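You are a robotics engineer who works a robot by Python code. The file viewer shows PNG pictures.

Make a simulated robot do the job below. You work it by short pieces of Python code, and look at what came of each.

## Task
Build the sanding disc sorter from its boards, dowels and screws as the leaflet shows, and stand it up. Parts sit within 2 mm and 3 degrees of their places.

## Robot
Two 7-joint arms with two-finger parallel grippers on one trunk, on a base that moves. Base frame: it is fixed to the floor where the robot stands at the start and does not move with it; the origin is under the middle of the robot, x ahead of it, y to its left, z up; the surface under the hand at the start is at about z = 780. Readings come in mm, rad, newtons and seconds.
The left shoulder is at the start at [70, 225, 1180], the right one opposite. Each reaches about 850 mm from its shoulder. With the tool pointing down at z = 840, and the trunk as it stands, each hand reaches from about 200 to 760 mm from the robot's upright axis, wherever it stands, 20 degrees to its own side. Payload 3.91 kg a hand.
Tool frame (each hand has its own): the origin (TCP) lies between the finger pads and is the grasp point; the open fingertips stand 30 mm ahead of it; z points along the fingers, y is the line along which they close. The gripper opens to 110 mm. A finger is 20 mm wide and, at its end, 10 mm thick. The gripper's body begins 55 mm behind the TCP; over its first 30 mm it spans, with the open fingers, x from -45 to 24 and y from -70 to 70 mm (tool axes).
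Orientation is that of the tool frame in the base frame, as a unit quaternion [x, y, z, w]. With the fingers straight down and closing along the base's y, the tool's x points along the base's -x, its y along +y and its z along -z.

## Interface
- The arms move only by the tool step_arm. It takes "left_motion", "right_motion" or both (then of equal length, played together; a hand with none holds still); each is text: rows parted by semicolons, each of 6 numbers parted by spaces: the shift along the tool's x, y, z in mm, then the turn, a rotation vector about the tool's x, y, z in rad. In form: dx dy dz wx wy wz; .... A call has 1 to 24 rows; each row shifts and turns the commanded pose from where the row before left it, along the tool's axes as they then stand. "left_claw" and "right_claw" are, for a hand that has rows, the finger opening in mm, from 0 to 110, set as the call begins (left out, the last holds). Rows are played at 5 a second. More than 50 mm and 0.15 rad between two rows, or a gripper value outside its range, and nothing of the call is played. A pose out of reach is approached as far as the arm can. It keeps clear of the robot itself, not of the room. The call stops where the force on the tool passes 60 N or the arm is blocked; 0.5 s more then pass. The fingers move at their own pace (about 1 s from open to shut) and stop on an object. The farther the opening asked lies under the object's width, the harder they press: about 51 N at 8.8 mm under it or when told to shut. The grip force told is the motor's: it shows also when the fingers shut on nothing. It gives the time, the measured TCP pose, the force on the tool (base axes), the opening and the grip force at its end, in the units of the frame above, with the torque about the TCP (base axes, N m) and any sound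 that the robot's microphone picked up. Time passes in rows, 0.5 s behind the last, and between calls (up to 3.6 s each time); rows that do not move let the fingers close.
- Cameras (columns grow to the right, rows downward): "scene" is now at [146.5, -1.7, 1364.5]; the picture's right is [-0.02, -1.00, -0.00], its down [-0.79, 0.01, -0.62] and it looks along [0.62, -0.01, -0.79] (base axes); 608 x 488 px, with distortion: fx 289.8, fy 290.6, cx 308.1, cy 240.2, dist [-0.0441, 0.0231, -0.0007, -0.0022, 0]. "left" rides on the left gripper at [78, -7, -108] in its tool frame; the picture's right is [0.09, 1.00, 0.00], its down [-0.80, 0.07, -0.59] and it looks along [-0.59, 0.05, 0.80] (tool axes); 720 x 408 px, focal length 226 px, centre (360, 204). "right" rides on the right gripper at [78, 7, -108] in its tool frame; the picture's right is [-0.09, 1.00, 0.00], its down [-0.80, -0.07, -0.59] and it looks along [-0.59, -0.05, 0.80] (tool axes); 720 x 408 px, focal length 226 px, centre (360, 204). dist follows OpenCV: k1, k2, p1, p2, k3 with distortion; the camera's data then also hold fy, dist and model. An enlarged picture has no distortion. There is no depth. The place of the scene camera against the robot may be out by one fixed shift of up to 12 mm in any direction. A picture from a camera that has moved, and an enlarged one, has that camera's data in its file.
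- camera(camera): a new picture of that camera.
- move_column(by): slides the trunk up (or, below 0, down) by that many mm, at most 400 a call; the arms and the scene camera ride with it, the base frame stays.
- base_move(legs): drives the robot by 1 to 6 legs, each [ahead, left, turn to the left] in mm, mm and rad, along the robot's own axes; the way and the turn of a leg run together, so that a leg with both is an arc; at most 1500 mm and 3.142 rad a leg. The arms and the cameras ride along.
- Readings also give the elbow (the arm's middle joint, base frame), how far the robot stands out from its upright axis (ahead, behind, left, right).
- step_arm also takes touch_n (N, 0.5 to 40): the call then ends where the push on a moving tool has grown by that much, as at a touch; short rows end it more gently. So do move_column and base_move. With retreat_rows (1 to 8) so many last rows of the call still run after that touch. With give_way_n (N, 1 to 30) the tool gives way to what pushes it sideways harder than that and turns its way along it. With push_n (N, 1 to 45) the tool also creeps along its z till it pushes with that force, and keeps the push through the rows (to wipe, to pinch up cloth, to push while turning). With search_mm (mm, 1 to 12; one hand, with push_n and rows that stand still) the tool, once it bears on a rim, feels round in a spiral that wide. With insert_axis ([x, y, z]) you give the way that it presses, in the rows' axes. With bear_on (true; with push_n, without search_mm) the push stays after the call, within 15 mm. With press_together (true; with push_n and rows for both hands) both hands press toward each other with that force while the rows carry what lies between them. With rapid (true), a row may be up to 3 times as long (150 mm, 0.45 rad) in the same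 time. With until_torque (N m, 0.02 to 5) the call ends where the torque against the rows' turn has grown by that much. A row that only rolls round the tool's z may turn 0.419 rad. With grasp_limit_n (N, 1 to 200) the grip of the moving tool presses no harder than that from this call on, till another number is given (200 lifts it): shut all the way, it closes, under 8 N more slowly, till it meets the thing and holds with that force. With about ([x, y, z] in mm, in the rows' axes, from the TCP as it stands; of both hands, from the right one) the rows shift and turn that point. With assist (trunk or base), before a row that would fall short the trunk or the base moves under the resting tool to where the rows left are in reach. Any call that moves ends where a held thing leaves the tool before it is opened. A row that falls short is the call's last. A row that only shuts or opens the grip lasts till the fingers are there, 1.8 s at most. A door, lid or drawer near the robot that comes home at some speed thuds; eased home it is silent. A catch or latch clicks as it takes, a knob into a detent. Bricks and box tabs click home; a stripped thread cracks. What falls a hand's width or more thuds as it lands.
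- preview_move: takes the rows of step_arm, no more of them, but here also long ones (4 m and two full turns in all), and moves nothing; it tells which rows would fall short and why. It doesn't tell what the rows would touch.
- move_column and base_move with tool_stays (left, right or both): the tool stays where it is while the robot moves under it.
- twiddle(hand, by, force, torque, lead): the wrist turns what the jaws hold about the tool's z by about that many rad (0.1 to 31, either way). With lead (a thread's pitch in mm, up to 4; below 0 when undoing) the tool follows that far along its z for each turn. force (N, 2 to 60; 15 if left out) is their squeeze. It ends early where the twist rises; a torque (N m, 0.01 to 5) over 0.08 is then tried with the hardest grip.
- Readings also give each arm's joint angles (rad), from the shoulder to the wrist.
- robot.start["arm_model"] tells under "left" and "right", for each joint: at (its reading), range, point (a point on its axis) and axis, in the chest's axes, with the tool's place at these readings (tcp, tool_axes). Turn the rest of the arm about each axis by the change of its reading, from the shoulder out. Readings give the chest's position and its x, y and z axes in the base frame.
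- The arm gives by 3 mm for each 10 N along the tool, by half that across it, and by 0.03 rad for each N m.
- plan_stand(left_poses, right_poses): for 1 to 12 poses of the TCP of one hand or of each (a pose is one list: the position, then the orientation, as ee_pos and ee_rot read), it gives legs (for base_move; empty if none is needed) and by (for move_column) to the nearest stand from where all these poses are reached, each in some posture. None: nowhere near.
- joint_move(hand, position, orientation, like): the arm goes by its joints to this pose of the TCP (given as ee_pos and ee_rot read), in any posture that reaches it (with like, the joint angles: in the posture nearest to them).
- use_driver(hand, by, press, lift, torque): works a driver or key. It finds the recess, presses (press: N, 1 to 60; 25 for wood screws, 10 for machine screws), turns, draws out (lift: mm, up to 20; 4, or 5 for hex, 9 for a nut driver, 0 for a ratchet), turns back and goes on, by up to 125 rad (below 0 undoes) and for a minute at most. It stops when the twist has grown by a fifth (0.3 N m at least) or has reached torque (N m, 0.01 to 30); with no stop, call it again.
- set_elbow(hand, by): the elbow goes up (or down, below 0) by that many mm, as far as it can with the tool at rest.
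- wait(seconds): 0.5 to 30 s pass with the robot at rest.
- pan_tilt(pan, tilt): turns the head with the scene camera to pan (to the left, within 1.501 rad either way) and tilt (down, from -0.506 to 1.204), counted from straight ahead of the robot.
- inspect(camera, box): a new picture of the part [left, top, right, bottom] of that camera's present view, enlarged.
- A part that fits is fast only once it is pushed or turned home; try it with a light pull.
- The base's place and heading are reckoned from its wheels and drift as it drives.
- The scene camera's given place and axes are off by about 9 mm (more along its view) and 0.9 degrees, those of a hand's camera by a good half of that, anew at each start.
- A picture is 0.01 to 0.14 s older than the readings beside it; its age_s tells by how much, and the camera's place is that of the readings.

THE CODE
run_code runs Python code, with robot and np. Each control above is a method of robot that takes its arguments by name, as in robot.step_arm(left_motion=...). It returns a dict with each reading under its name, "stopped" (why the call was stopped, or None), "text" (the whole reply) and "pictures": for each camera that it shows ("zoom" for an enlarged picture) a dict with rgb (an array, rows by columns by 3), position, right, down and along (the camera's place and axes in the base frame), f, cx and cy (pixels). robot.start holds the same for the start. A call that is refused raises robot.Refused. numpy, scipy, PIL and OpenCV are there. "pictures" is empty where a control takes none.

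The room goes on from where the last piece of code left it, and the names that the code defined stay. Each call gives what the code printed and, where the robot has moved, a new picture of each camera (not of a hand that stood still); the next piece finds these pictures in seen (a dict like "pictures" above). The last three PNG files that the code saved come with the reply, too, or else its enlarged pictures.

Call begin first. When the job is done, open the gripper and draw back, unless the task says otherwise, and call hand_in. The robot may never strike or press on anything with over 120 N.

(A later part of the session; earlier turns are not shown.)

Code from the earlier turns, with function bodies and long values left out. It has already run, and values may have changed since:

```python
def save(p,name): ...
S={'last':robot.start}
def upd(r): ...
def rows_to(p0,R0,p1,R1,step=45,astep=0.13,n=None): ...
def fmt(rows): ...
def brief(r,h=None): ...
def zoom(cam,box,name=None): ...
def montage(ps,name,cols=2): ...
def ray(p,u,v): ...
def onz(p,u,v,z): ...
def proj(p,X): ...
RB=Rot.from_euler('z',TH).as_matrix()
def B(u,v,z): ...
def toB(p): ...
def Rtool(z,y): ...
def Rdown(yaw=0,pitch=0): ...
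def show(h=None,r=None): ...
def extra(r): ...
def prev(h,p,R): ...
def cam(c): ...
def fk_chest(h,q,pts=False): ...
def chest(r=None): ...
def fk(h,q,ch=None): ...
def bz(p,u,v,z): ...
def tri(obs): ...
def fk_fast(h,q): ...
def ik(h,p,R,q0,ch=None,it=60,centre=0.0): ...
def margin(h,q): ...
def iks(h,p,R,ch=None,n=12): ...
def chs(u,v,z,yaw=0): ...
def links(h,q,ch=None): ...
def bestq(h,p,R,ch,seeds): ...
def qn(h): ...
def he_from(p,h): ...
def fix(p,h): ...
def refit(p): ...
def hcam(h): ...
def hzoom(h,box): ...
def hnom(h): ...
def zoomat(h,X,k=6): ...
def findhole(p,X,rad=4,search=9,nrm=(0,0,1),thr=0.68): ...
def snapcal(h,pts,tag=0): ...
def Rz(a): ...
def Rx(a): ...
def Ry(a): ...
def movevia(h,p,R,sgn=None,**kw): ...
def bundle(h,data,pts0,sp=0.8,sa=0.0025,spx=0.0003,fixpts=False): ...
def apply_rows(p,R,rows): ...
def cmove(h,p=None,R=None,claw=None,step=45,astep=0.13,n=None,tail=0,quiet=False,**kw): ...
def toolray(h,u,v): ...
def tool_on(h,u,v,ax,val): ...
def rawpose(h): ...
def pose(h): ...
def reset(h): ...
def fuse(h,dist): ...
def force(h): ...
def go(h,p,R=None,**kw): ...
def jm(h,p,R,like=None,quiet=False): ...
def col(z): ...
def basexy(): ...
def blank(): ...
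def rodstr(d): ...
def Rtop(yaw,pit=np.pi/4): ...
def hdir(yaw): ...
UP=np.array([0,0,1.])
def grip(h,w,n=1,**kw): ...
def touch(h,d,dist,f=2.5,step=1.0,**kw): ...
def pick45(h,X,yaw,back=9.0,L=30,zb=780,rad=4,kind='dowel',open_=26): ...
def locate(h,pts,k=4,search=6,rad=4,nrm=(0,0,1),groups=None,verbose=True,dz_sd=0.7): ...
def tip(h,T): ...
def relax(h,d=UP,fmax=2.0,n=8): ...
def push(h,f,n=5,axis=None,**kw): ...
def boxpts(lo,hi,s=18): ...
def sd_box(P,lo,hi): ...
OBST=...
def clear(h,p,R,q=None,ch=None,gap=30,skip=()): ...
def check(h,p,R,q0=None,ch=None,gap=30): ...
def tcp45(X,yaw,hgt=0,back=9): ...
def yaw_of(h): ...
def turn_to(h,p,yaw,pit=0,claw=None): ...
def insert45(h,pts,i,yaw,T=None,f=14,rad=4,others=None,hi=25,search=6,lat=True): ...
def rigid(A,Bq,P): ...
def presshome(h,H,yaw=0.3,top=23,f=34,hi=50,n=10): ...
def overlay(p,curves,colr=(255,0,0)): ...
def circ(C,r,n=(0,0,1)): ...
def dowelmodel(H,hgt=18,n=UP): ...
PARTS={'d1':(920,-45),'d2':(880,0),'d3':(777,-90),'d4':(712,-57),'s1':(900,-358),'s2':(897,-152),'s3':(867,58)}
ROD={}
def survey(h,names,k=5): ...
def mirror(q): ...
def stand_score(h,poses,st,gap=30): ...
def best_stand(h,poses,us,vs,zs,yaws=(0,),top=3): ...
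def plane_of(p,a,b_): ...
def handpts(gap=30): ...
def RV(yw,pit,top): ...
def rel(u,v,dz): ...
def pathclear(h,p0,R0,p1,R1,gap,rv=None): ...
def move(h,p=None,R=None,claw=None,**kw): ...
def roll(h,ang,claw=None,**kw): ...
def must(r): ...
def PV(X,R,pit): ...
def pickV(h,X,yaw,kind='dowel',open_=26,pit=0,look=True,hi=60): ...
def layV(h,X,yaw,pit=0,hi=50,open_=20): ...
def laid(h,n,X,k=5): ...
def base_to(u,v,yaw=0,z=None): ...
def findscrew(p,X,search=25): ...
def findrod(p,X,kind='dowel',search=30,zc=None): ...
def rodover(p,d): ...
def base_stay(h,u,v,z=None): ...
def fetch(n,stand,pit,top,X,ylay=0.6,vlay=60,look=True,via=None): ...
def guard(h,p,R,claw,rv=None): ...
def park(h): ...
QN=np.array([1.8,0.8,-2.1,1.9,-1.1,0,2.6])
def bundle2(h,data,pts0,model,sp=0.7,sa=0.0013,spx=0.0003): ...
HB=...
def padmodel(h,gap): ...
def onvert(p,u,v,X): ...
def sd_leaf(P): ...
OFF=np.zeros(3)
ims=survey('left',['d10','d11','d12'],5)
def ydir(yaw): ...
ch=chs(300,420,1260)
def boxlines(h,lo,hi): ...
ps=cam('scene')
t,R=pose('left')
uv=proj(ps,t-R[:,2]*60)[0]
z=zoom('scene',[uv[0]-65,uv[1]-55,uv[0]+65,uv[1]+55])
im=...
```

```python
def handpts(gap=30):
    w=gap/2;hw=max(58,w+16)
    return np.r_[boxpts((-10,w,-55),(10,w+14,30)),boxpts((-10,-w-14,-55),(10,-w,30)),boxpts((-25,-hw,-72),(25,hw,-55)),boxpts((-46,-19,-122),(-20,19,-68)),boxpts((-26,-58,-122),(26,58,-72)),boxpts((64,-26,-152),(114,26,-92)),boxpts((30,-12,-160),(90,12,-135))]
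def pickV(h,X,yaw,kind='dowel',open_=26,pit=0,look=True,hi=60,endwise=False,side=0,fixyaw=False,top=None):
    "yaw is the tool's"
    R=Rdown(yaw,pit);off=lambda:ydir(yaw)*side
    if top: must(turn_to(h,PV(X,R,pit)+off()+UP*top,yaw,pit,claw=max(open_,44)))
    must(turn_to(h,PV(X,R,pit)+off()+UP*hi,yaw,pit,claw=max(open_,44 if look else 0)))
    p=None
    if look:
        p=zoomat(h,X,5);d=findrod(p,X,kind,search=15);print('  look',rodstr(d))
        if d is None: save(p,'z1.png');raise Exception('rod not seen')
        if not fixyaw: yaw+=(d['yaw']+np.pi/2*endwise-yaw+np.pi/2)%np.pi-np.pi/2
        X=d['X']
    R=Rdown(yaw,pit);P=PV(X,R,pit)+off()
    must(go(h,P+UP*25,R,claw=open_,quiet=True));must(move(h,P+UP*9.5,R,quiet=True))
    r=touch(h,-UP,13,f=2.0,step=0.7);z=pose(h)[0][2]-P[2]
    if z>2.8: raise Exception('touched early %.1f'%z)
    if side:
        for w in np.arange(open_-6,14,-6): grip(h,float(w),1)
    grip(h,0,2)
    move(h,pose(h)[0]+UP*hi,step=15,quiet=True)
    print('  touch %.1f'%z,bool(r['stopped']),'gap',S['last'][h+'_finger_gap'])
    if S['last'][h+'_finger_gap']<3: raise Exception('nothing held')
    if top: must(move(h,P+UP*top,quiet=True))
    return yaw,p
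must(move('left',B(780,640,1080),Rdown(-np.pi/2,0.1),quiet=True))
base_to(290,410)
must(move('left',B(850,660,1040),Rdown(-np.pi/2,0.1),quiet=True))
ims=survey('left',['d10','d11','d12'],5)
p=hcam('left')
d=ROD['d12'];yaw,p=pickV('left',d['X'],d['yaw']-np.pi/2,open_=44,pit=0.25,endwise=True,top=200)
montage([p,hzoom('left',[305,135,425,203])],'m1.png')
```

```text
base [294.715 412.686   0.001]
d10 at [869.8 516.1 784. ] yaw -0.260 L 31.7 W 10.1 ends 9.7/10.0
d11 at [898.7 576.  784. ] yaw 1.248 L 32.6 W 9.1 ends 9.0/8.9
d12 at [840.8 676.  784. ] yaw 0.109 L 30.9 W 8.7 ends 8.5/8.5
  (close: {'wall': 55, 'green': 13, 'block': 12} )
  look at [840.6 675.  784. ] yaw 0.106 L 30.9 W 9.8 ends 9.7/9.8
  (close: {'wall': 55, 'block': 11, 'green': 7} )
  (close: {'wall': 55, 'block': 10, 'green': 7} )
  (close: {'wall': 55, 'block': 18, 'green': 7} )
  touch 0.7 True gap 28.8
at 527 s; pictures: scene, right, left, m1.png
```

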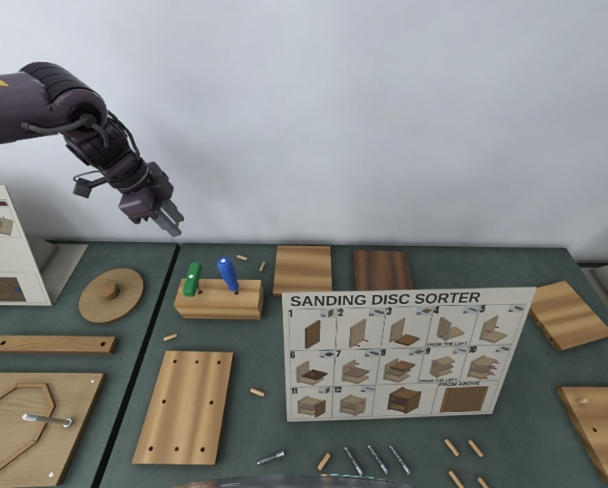

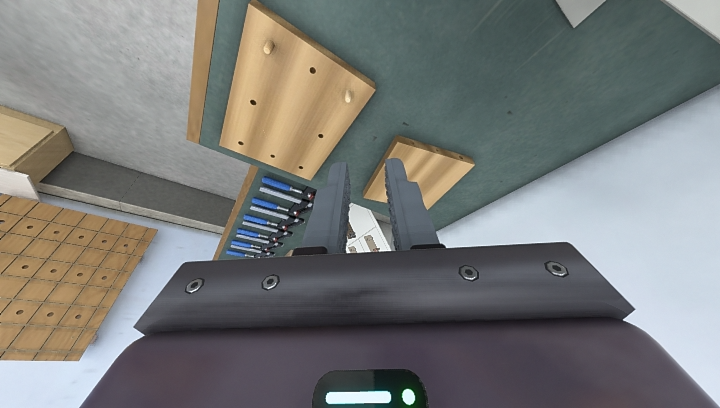

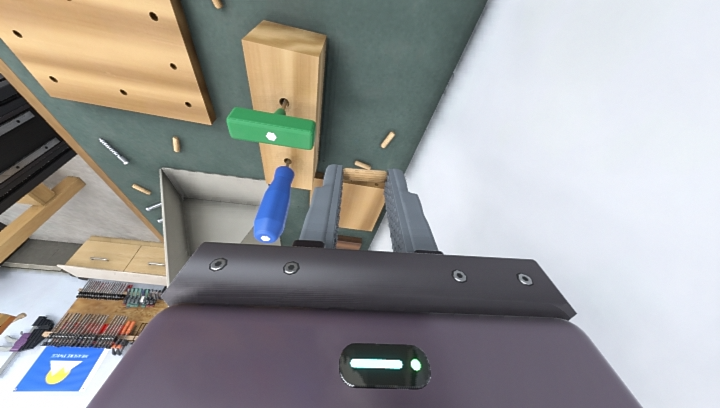

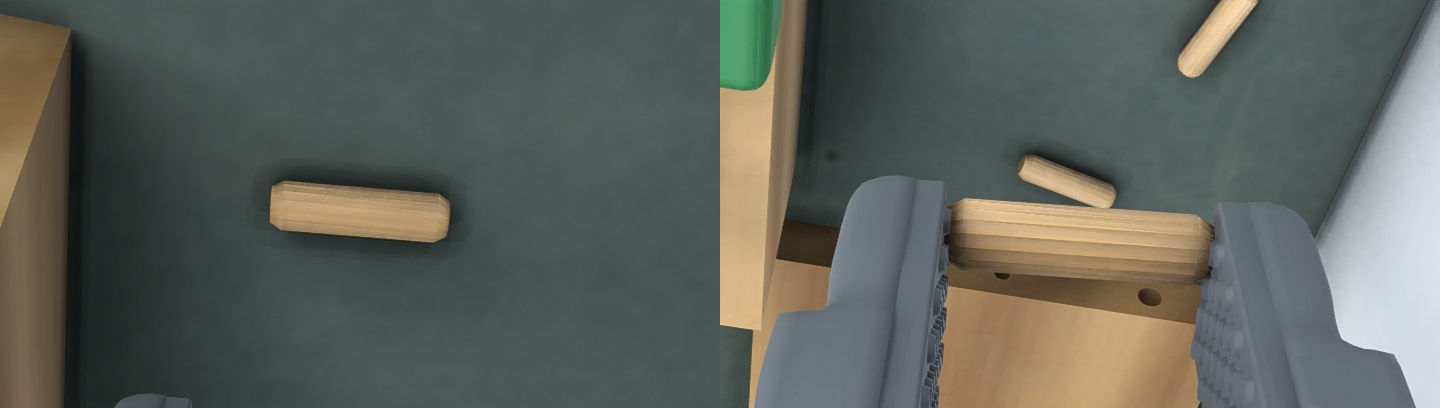

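```python
def carry_lay(n,X,tyaw,pit,open_,vb):
    h='left'
    must(move(h,B(800,640,1075),quiet=True))
    must(turn_to(h,B(690,640,1075),tyaw,pit))
    base_to(70,412);must(move(h,rel(390,180,-330),quiet=True));base_to(70,vb)
    X=B(*X,784);layV(h,X,tyaw,pit,open_=open_);return laid(h,n,X)
def go_back():
    h='left'
    must(move(h,rel(400,150,-300),quiet=True));base_to(70,412);must(move(h,rel(420,230,-215),quiet=True))
    must(turn_to(h,rel(440,230,-215),-np.pi/2,0.1));base_to(290,412);must(move(h,B(850,620,1050),quiet=True))
p=carry_lay('d12',(462,160),0.6-np.pi/2,0.25,42,130);save(p,'z1.png')
```

```text
base [ 71.682 409.16    0.003]
base [ 64.002 130.779   0.002]
  laid, touch 0.4 True gap 28.8
   d12 now at [462.7 159.  784. ] yaw 0.600 L 31.0 W 10.0 ends 9.9/9.9
at 543 s; pictures: scene, right, left, z1.png
```

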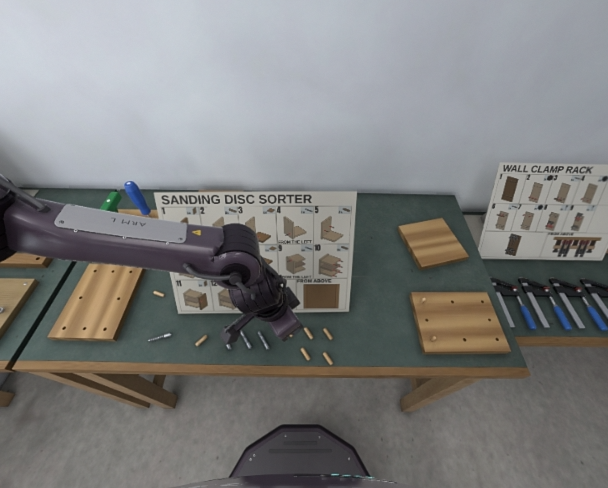

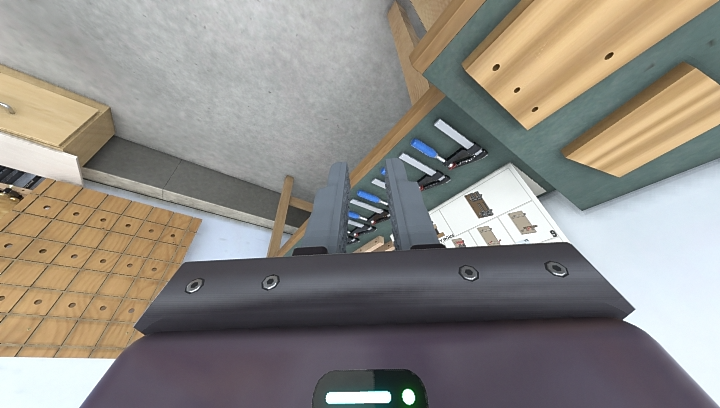

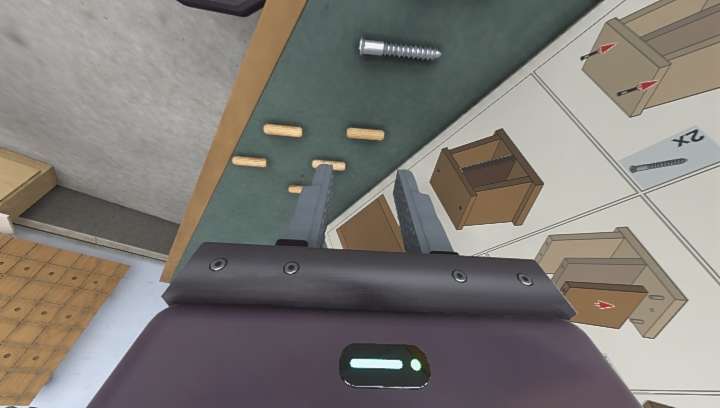

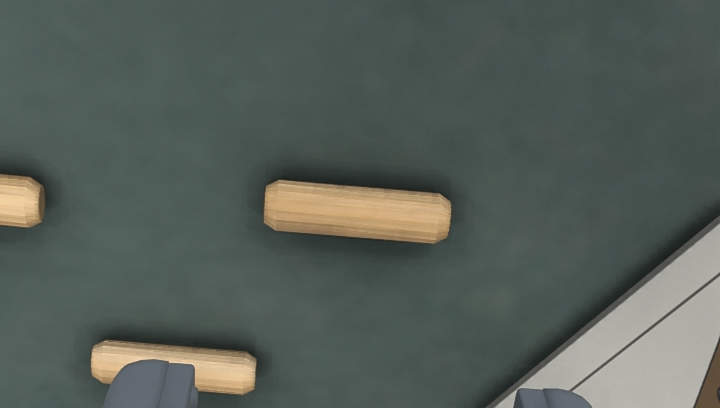

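```python
old={n:ROD[n]['X'].copy() for n in ROD}
must(move('left',B(440,140,900),Rdown(-0.3,0.0),claw=110,quiet=True))
survey('left',['d1','d2','d3','d12'],5)
print({n:toB(ROD[n]['X']-old[n]).round(1) for n in ['d1','d2','d3','d12']})
must(move('left',B(430,400,900),Rdown(-0.3,0.0),quiet=True))
PARTS.update(d8=(444,362),s4=(452,462),d7=(555,500),d9=(680,725))
ims=survey('left',['s2','d8','s4','d7'],5)
print({n:toB(ROD[n]['X']-old[n]).round(1) for n in ['s2']})
montage(ims,'m1.png')
```

```text
d1 at [457.5 112.1 784. ] yaw 0.593 L 31.6 W 9.3 ends 9.1/9.1
d2 at [409.2 119.  784. ] yaw 0.587 L 31.0 W 8.7 ends 8.6/8.6
d3 at [455.8  66.2 784. ] yaw 0.593 L 31.0 W 9.7 ends 9.7/9.6
d12 at [462.1 159.3 784. ] yaw 0.603 L 32.5 W 8.8 ends 8.5/8.6
{'d1': array([-5.6, -3.8,  0. ]), 'd2': array([-4.8, -1.1,  0. ]), 'd3': array([-5.8, -4.2,  0. ]), 'd12': array([-0.6,  0.2,  0. ])}
s2 None
d8 at [439.6 359.  784. ] yaw -0.736 L 33.0 W 8.6 ends 8.4/8.5
s4 at [445.4 459.3 784.2] yaw 1.908 L 50.6 W 4.1 ends 3.7/6.3
d7 None
{'s2': array([0., 0., 0.])}
at 546 s; pictures: scene, left, m1.png
```

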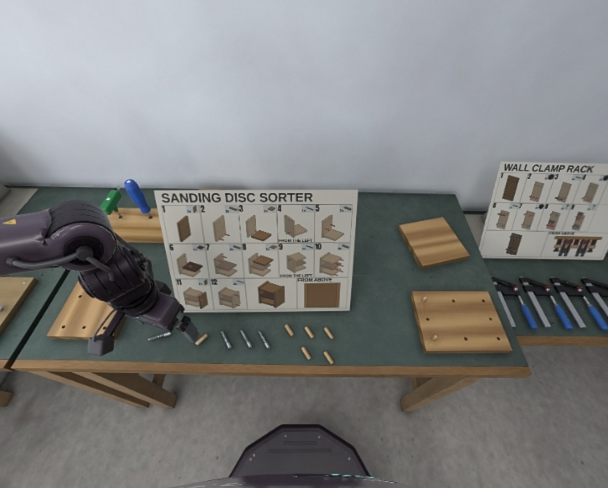

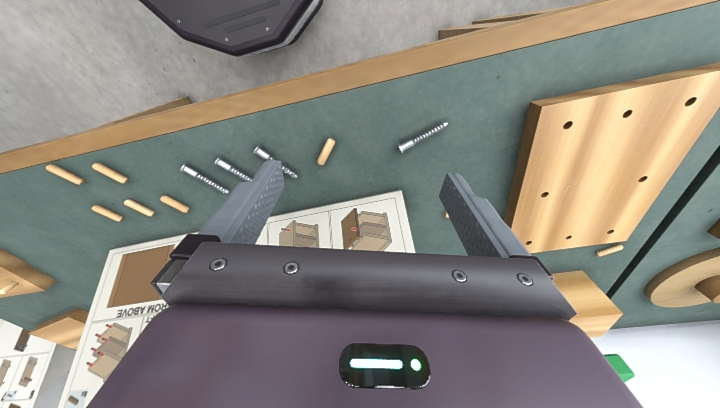

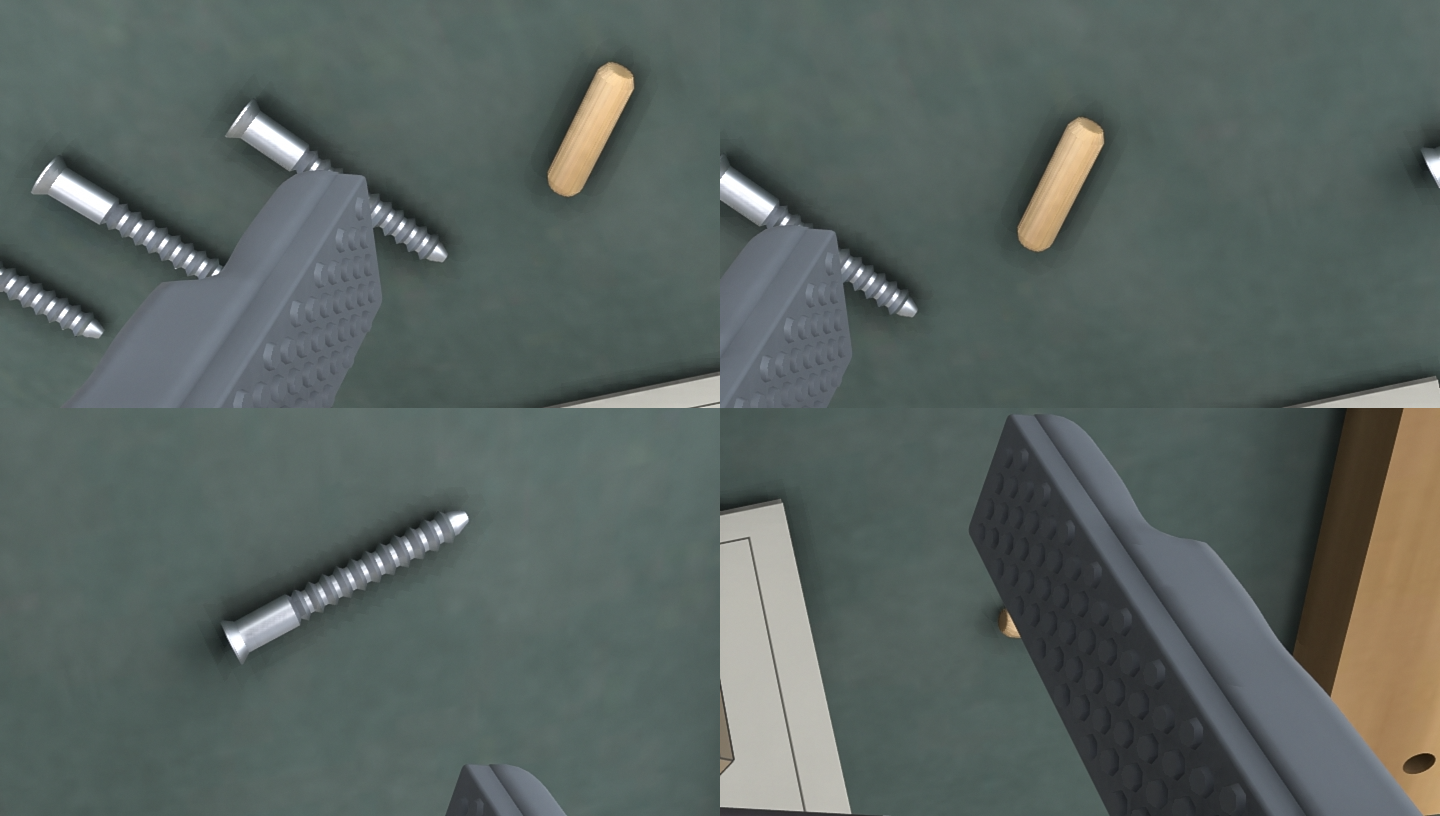

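```python
base_to(70,260)
def relay(n,X,flip,lay_yaw,pit=0):
    h='left';d=ROD[n];kind='dowel' if n[0]=='d' else 'screw'
    yaw,p=pickV(h,d['X'],d['yaw']+flip,kind,pit=pit)
    X=B(*X,784);layV(h,X,lay_yaw,pit,open_=22);return laid(h,n,X)
ims=[relay('s4',(445,452),-np.pi,0.6-np.pi)]
ims.append(relay('d8',(462,352),0,0.6-np.pi))
must(turn_to('left',B(500,530,900),-0.3,0,claw=60));survey('left',['d7'])
montage(ims,'m1.png')
```

```text
base [ 70.867 259.092   0.006]
  look at [445.2 461.  784.2] yaw 1.877 L 53.1 W 4.1 ends 3.5/6.8
  touch 0.3 True gap 5.2
  laid, touch 0.2 True gap 5.2
   s4 now at [444.6 452.8 784.2] yaw 0.598 L 53.4 W 4.1 ends 3.1/6.4
  look at [438.7 361.8 784. ] yaw -0.736 L 32.5 W 8.4 ends 8.2/8.4
  touch -0.3 True gap 6.1
  (close: {'leaf': 9} )
  laid, touch -0.3 True gap 6.1
   d8 now at [461.9 352.8 784. ] yaw 0.600 L 32.5 W 8.5 ends 8.4/8.3
d7 at [556.9 497.2 784. ] yaw 1.257 L 30.8 W 10.1 ends 9.9/9.9
at 590 s; pictures: scene, right, left, m1.png
```

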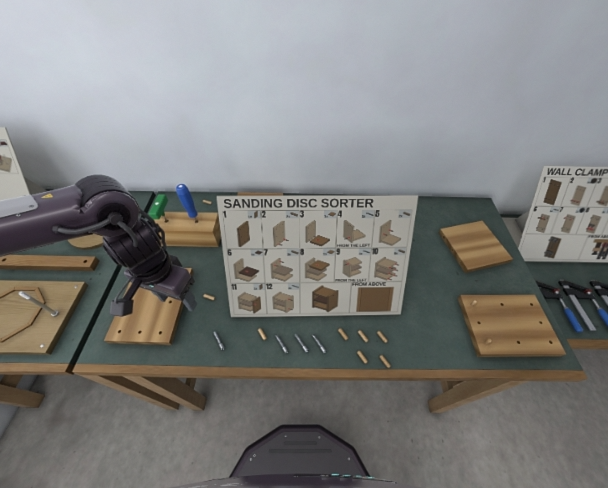

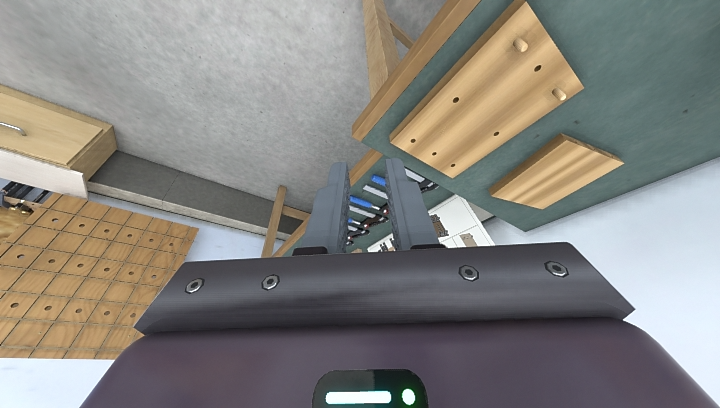

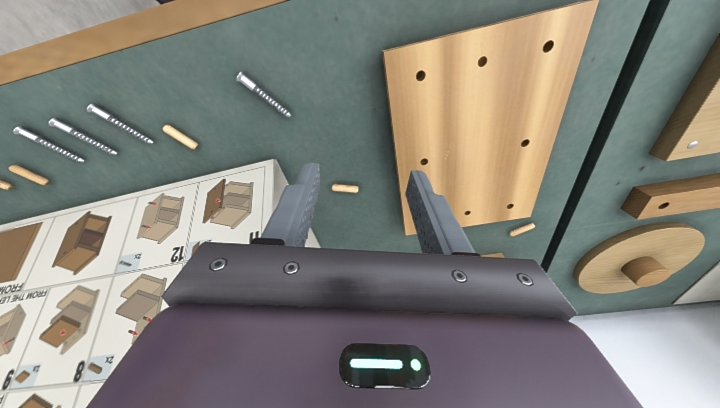

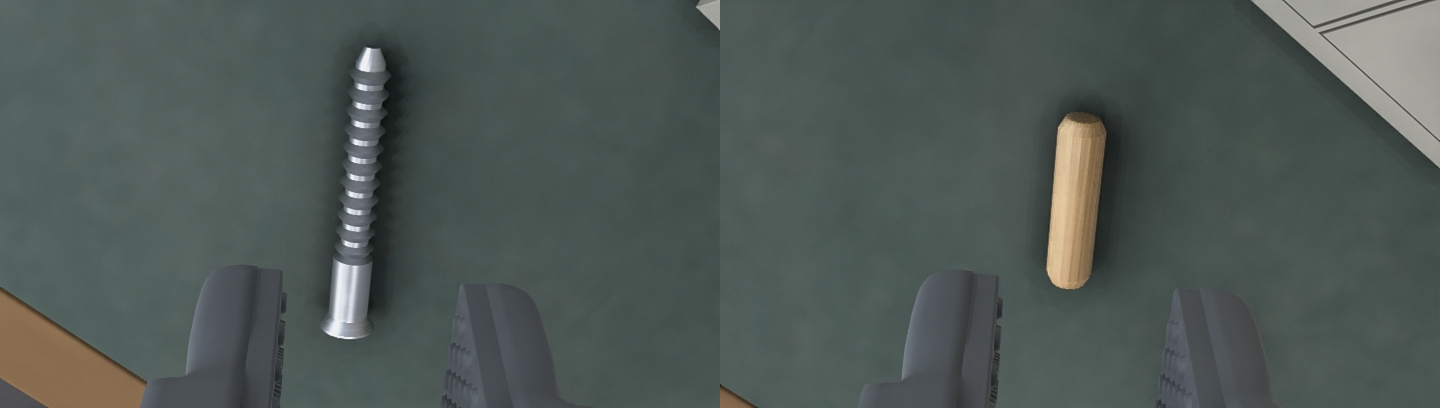

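```python
h='left';d=ROD['d7']
must(turn_to(h,B(545,540,890),d['yaw']-np.pi,0.2))
yaw,p=pickV(h,d['X'],d['yaw']-np.pi,pit=0.2)
must(move(h,B(430,520,880),quiet=True))
X=B(415,359,784);layV(h,X,0.6-np.pi,0.2,open_=22);ims=[laid(h,'d7',X)]
must(move(h,B(440,540,900),Rdown(-1.3,0.1),quiet=True));base_to(130,400)
must(move(h,B(650,740,900),Rdown(-1.3,0.1),claw=60,quiet=True));survey(h,['d9']);d=ROD['d9']
yaw,p=pickV(h,d['X'],d['yaw'],pit=0.1)
must(move(h,B(560,680,900),quiet=True));base_to(70,300)
must(turn_to(h,B(420,480,880),0.6-np.pi,0.1))
X=B(415,404,784);layV(h,X,0.6-np.pi,0.1,open_=22);ims.append(laid(h,'d9',X))
montage(ims,'m1.png')
```

```text
look at [556.7 497.4 784. ] yaw 1.252 L 33.5 W 8.5 ends 8.4/8.3
  touch 0.0 True gap 6.0
  laid, touch -0.2 True gap 6.0
   d7 now at [416.6 359.8 784. ] yaw 0.599 L 33.4 W 8.4 ends 8.4/8.2
base [132.795 403.523   0.007]
d9 at [672.3 713.5 784. ] yaw -1.165 L 33.4 W 8.4 ends 8.4/8.2
  look at [671.7 713.2 784. ] yaw -1.170 L 33.0 W 8.4 ends 8.3/8.3
  touch -0.5 True gap 6.1
base [ 71.193 299.863   0.004]
  laid, touch -0.3 True gap 6.1
   d9 now at [414.7 404.  784. ] yaw 0.598 L 33.0 W 8.4 ends 8.4/8.2
at 640 s; pictures: scene, right, left, m1.png
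```

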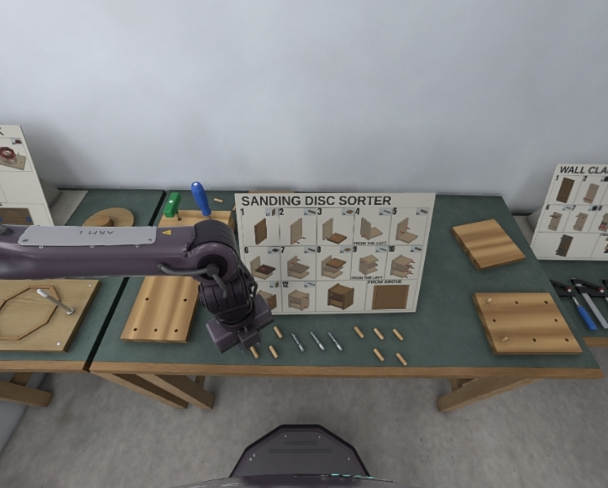

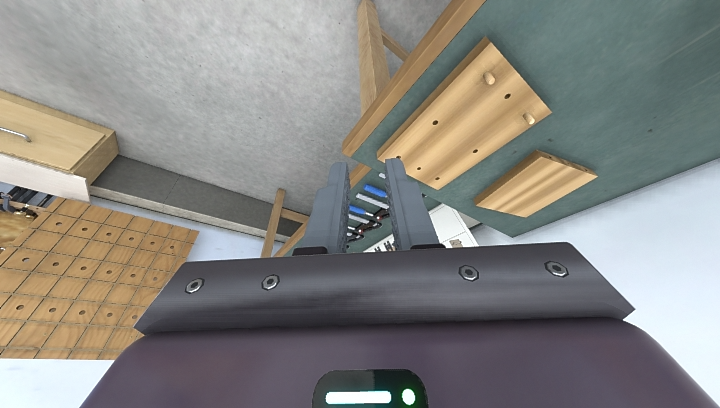

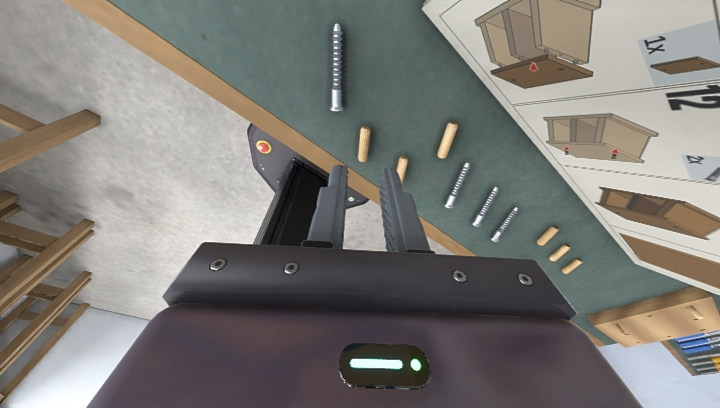

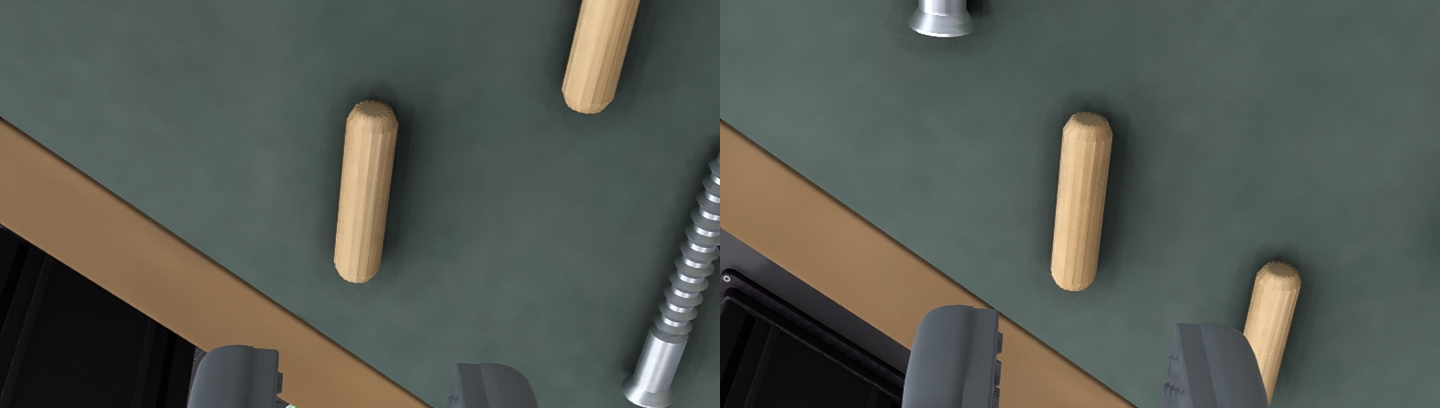

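```python
must(turn_to('left',B(440,450,900),-1.2,0.1))
go_back()
survey('left',['d10','d11'])
d=ROD['d10'];yaw,p=pickV('left',d['X'],d['yaw']-np.pi/2,open_=42,pit=0.0,endwise=True,top=215)
p2=carry_lay('d10',(412,165),0.6-np.pi/2,0.0,40,130)
montage([p,p2],'m1.png')
```

```text
base [ 65.585 415.028   0.006]
base [290.118 406.32    0.008]
d10 at [868.2 513.3 784. ] yaw -0.262 L 31.6 W 9.8 ends 9.4/9.5
d11 at [897.1 573.5 784. ] yaw 1.249 L 32.1 W 9.1 ends 8.9/8.7
  look at [868.7 515.7 784. ] yaw -0.261 L 31.1 W 9.1 ends 9.0/9.1
  touch 0.2 True gap 28.9
base [ 69.717 416.319   0.004]
base [ 70.395 124.966   0.003]
  laid, touch 0.8 True gap 28.9
   d10 now at [413.1 164.6 784. ] yaw 0.601 L 31.0 W 9.3 ends 9.2/9.2
at 683 s; pictures: scene, right, left, m1.png
```

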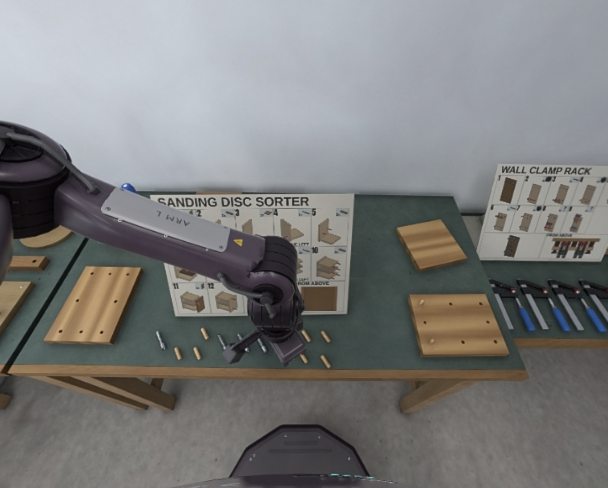

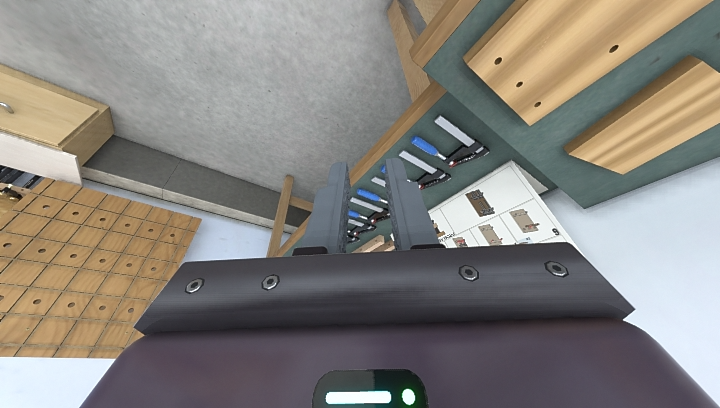

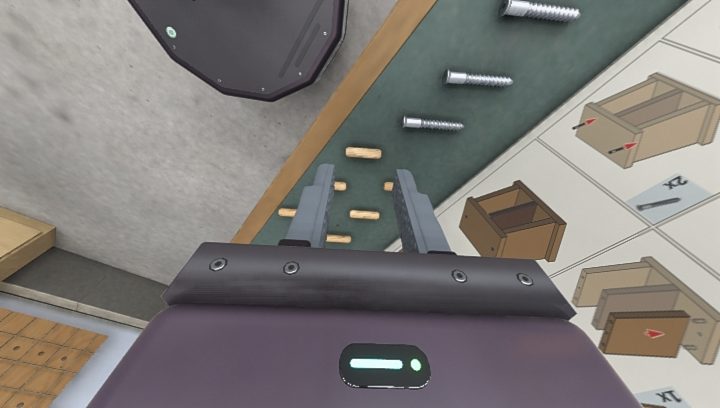

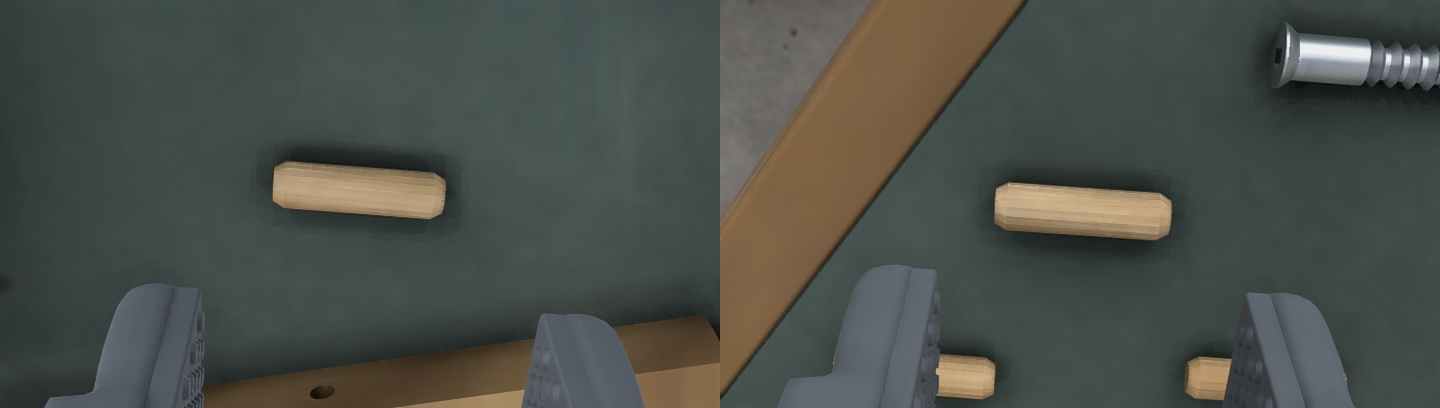

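```python
go_back()
survey('left',['d11'])
d=ROD['d11'];yaw,p=pickV('left',d['X'],-np.pi/2-0.1,open_=64,pit=0.0,side=-19,fixyaw=True,top=215)
p1=hzoom('left',[305,135,425,203])
montage([p,p1],'m1.png')
```

```text
base [ 73.23  412.811  -0.002]
base [289.738 413.169  -0.001]
d11 at [901.7 569.  784. ] yaw 1.248 L 32.1 W 9.2 ends 8.9/8.8
  (close: {'wall': 11, 'drivers': 54} )
  (close: {'wall': 11, 'drivers': 48, 'block': 44, 'green': 46} )
  look at [900.3 570.5 784. ] yaw 1.247 L 32.2 W 8.7 ends 8.6/8.4
  (close: {'wall': 13, 'block': 42, 'drivers': 47, 'green': 43} )
  (close: {'wall': 13, 'block': 37, 'drivers': 47, 'green': 43} )
  (close: {'wall': 12, 'block': 53, 'drivers': 47, 'green': 44} )
  touch 0.1 True gap 6.2
  (close: {'wall': 12, 'drivers': 48, 'green': 57} )
at 713 s; pictures: scene, right, left, m1.png
```

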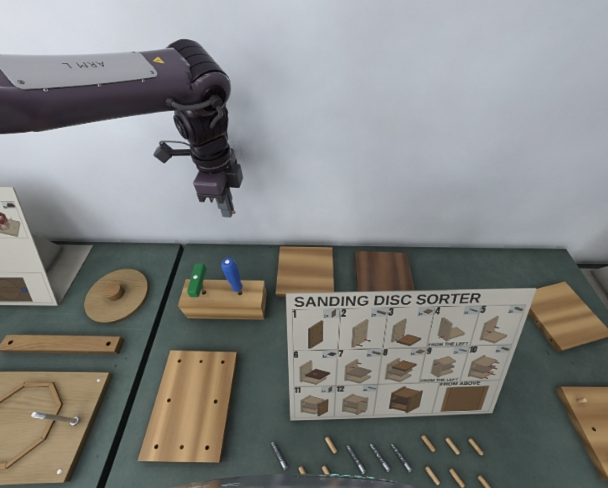

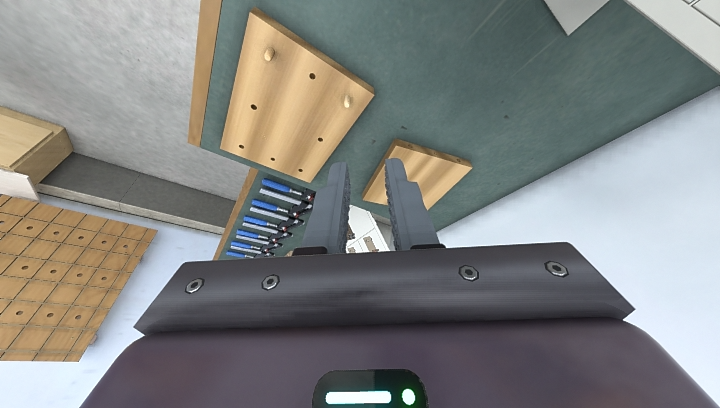

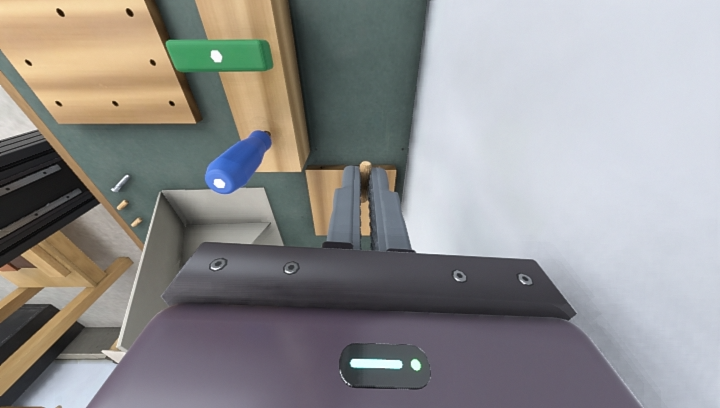

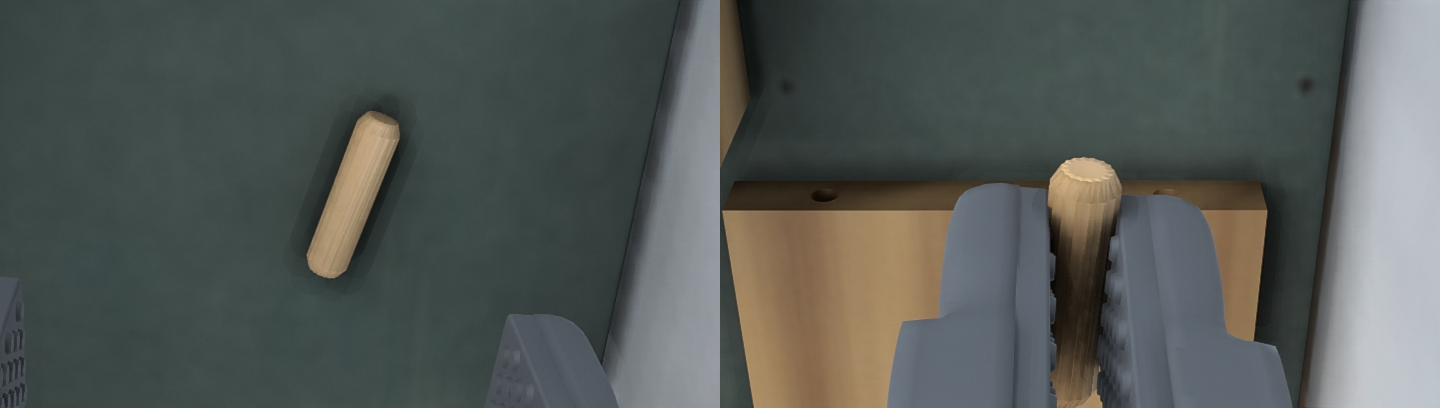

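```python
h='left'
must(move(h,B(800,640,1075),quiet=True));must(turn_to(h,B(690,640,1075),-np.pi/2,0))
base_to(70,412);must(move(h,rel(370,180,-330),quiet=True));base_to(70,280)
must(turn_to(h,B(430,440,900),0.6-np.pi,0))
X=B(458,394,784);layV(h,X,0.6-np.pi,0,open_=22);p=laid(h,'d11',X)
must(turn_to(h,B(430,480,960),-1.2,0.1))
z=zoom('scene',[220,300,420,390]);save(z,'z1.png')
```

```text
base [ 70.877 412.875  -0.004]
  (pose off by [ 6.  -0.2 -2.6] ; reset)
base [ 68.848 279.981  -0.002]
  (close: {'leaf': 12} )
  laid, touch 0.7 True gap 6.2
   d11 now at [458.1 393.  784. ] yaw 0.594 L 32.8 W 8.5 ends 8.4/8.3
at 735 s; pictures: scene, right, left, z1.png
```

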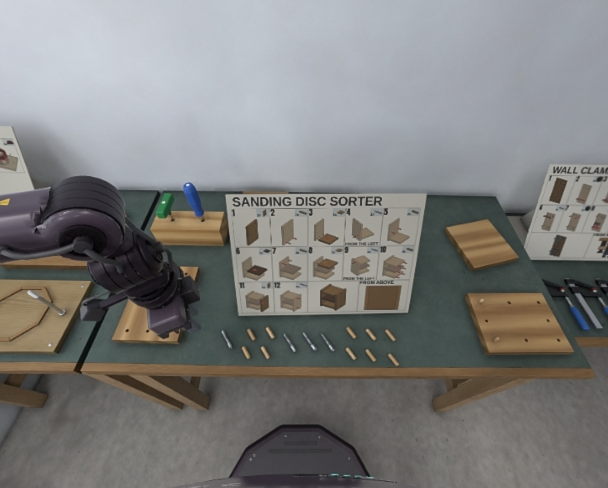

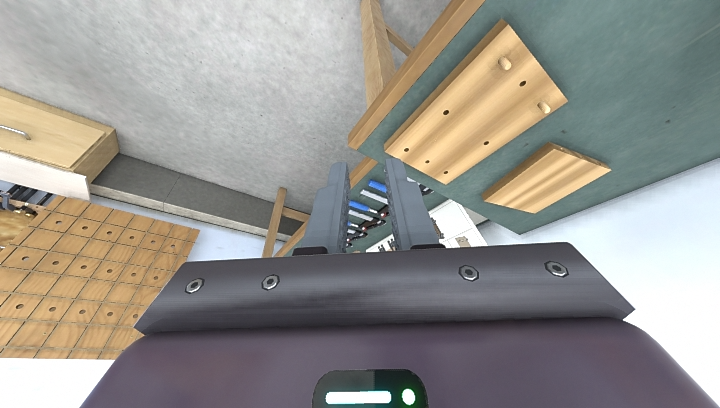

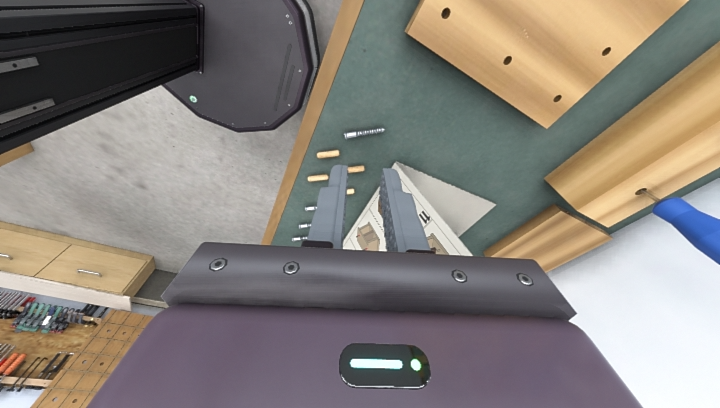

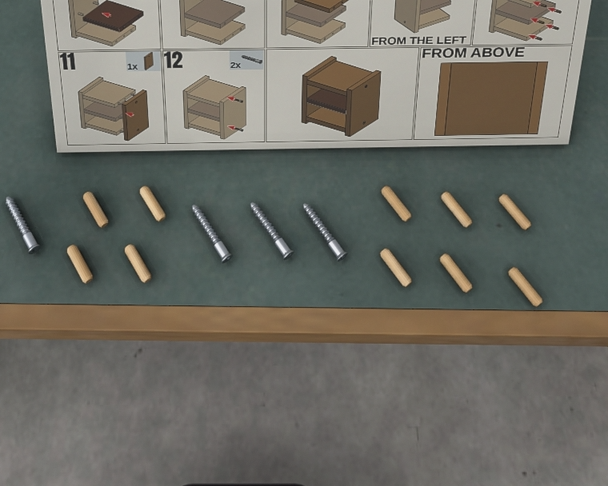

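```python
h='left'
base_to(70,420)
must(turn_to(h,B(520,635,930),0,0,claw=110))
HB,obs,_=locate(h,HB,search=14)
def cy(P,i=0,j=5): return toB(P.mean(0)).round(1),round(float(np.arctan2(*toB(P[i]-P[j])[[1,0]])),3)
print(cy(HB))
C=HB.mean(0)
R=Rdown(-np.pi/2,0)
must(turn_to(h,C+UP*50,-np.pi/2,0,claw=100));must(move(h,C+UP*35,quiet=True))
r=touch(h,-UP,9,f=3);print(toB(pose(h)[0]))
def slide(h,p1,R1,f=10,step=8,astep=0.06):
    p0,R0=pose(h);p1=np.r_[p1[:2],p0[2]]
    rows=[[0]*6]*2+rows_to(p0,R0,p1,R1,step,astep)
    for i in range(0,len(rows),24):
        r=upd(robot.step_arm(**{h+'_motion':fmt(rows[i:i+24])},push_n=f));extra(r)
        if r['stopped'] or 'out of reach' in r['text']: break
    reset(h);print('  slid to',toB(pose(h)[0]).round(1),'yaw %.3f'%yaw_of(h),'F',force(h).round(1),'M',toB(S['last'][h+'_moment']).round(2));return r
def liftoff(h,d=60):
    move(h,pose(h)[0]+UP*d,contact=True,step=10,tail=1,quiet=True);reset(h)
slide(h,C+B(-20,0,0),Rdown(-np.pi/2+0.2,0))
liftoff(h,90)
Q,obs,_=locate(h,(HB-C)@Rz(0.1).T+C+B(-10,0,0),search=22);print(cy(Q));blank()
```

```text
base [ 70.309 418.568  -0.004]
  holes [0, 1, 2, 3, 4, 5, 6, 7] shift [ 1.64 -5.05  0.17] yaw -0.0094 rms 0.13 r [3.85, 3.56, 3.86, 3.87, 3.89, 3.9, 3.58, 3.91]
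(array([538.5, 628.3, 798.2]), -0.023)
[538.358 628.493 828.   ]
  slid to [518.6 628.7 828. ] yaw -1.367 F [-0.5  0.6 11. ] M [ 0.16 -0.51  0.04]
  holes [0, 1, 2, 4, 3, 5, 6] shift [ 0.65 -2.18  0.46] yaw -0.0452 rms 0.30 r [3.91, 3.6, 3.88, 3.89, 3.91, 3.91, 3.61]
(array([528.8, 626.6, 798.6]), 0.032)
at 749 s; pictures: scene, right, left, n.png
```

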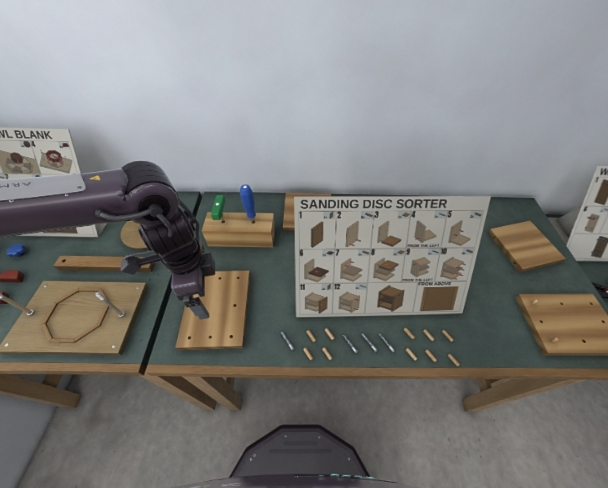

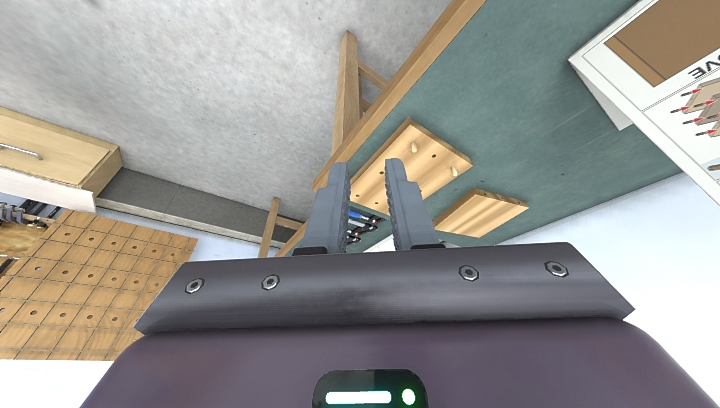

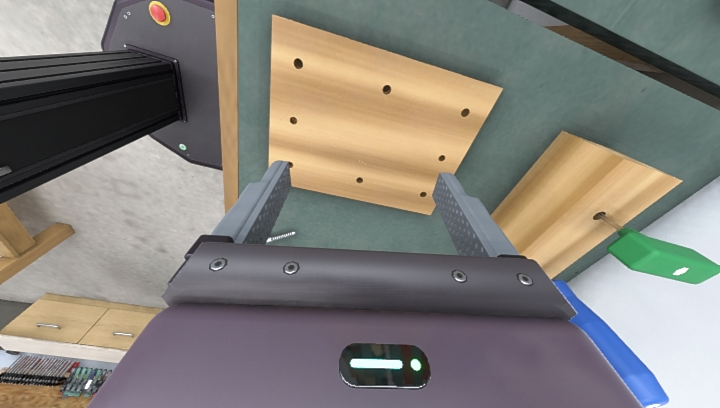

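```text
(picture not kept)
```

```python
HB=Q;HB[:,2]=798;C=HB.mean(0)
must(turn_to(h,C+UP*50,-np.pi/2,0,claw=100));must(move(h,C+UP*35,quiet=True))
r=touch(h,-UP,9,f=3)
push(h,25,5);show(h)
slide(h,C,Rdown(-np.pi/2+0.4,0),f=25)
liftoff(h,90)
for a in (0.4,0.25,0.1):
    Q,obs,_=locate(h,(HB-C)@Rz(a).T+C,search=14)
    if Q is not None and len(obs)>3: break
print(cy(Q));blank()
```

```text
left p [529.6 626.  828.5] z [-0.002  0.001 -1.   ] y [ 1.     0.    -0.002] F [-3.3  3.5 25.7] M [0.05 0.25 0.01] gap 99.6 0.0
  slid to [530.  626.7 828.3] yaw -1.178 F [-2.7  1.3 27.9] M [ 0.39 -0.75 -0.13]
  no hole found
  holes [4, 3] shift [-0.66  1.32  0.38] yaw -0.2489 rms 2.06 r [3.89, 3.92]
  holes [0, 1, 2, 4, 3, 5, 6, 7] shift [-0.74  1.38  0.66] yaw -0.0992 rms 0.53 r [3.92, 3.6, 3.87, 3.89, 3.92, 3.93, 3.62, 3.9]
(array([528. , 628. , 798.7]), 0.033)
at 758 s; pictures: scene, left, n.png
```

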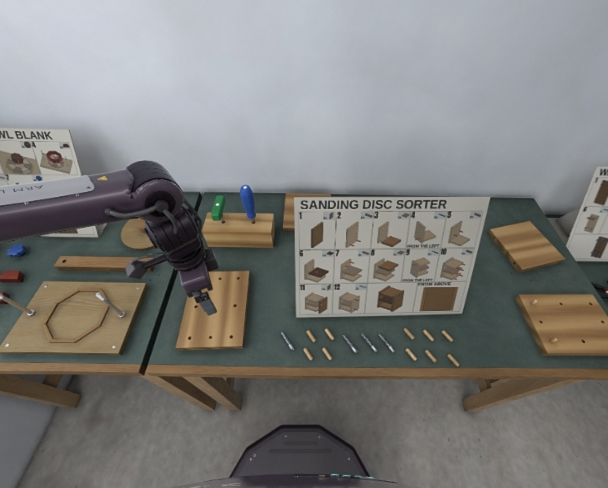

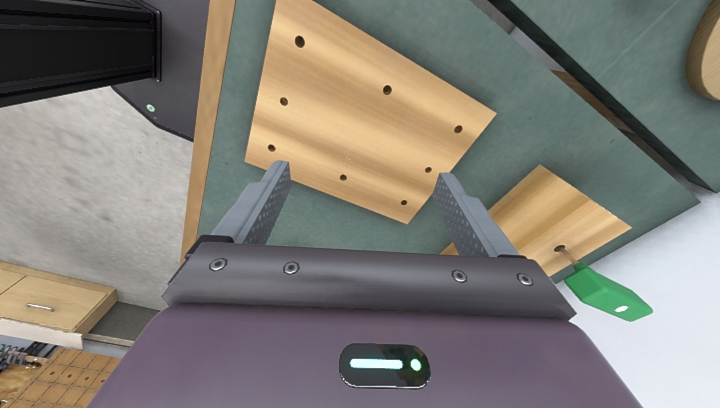

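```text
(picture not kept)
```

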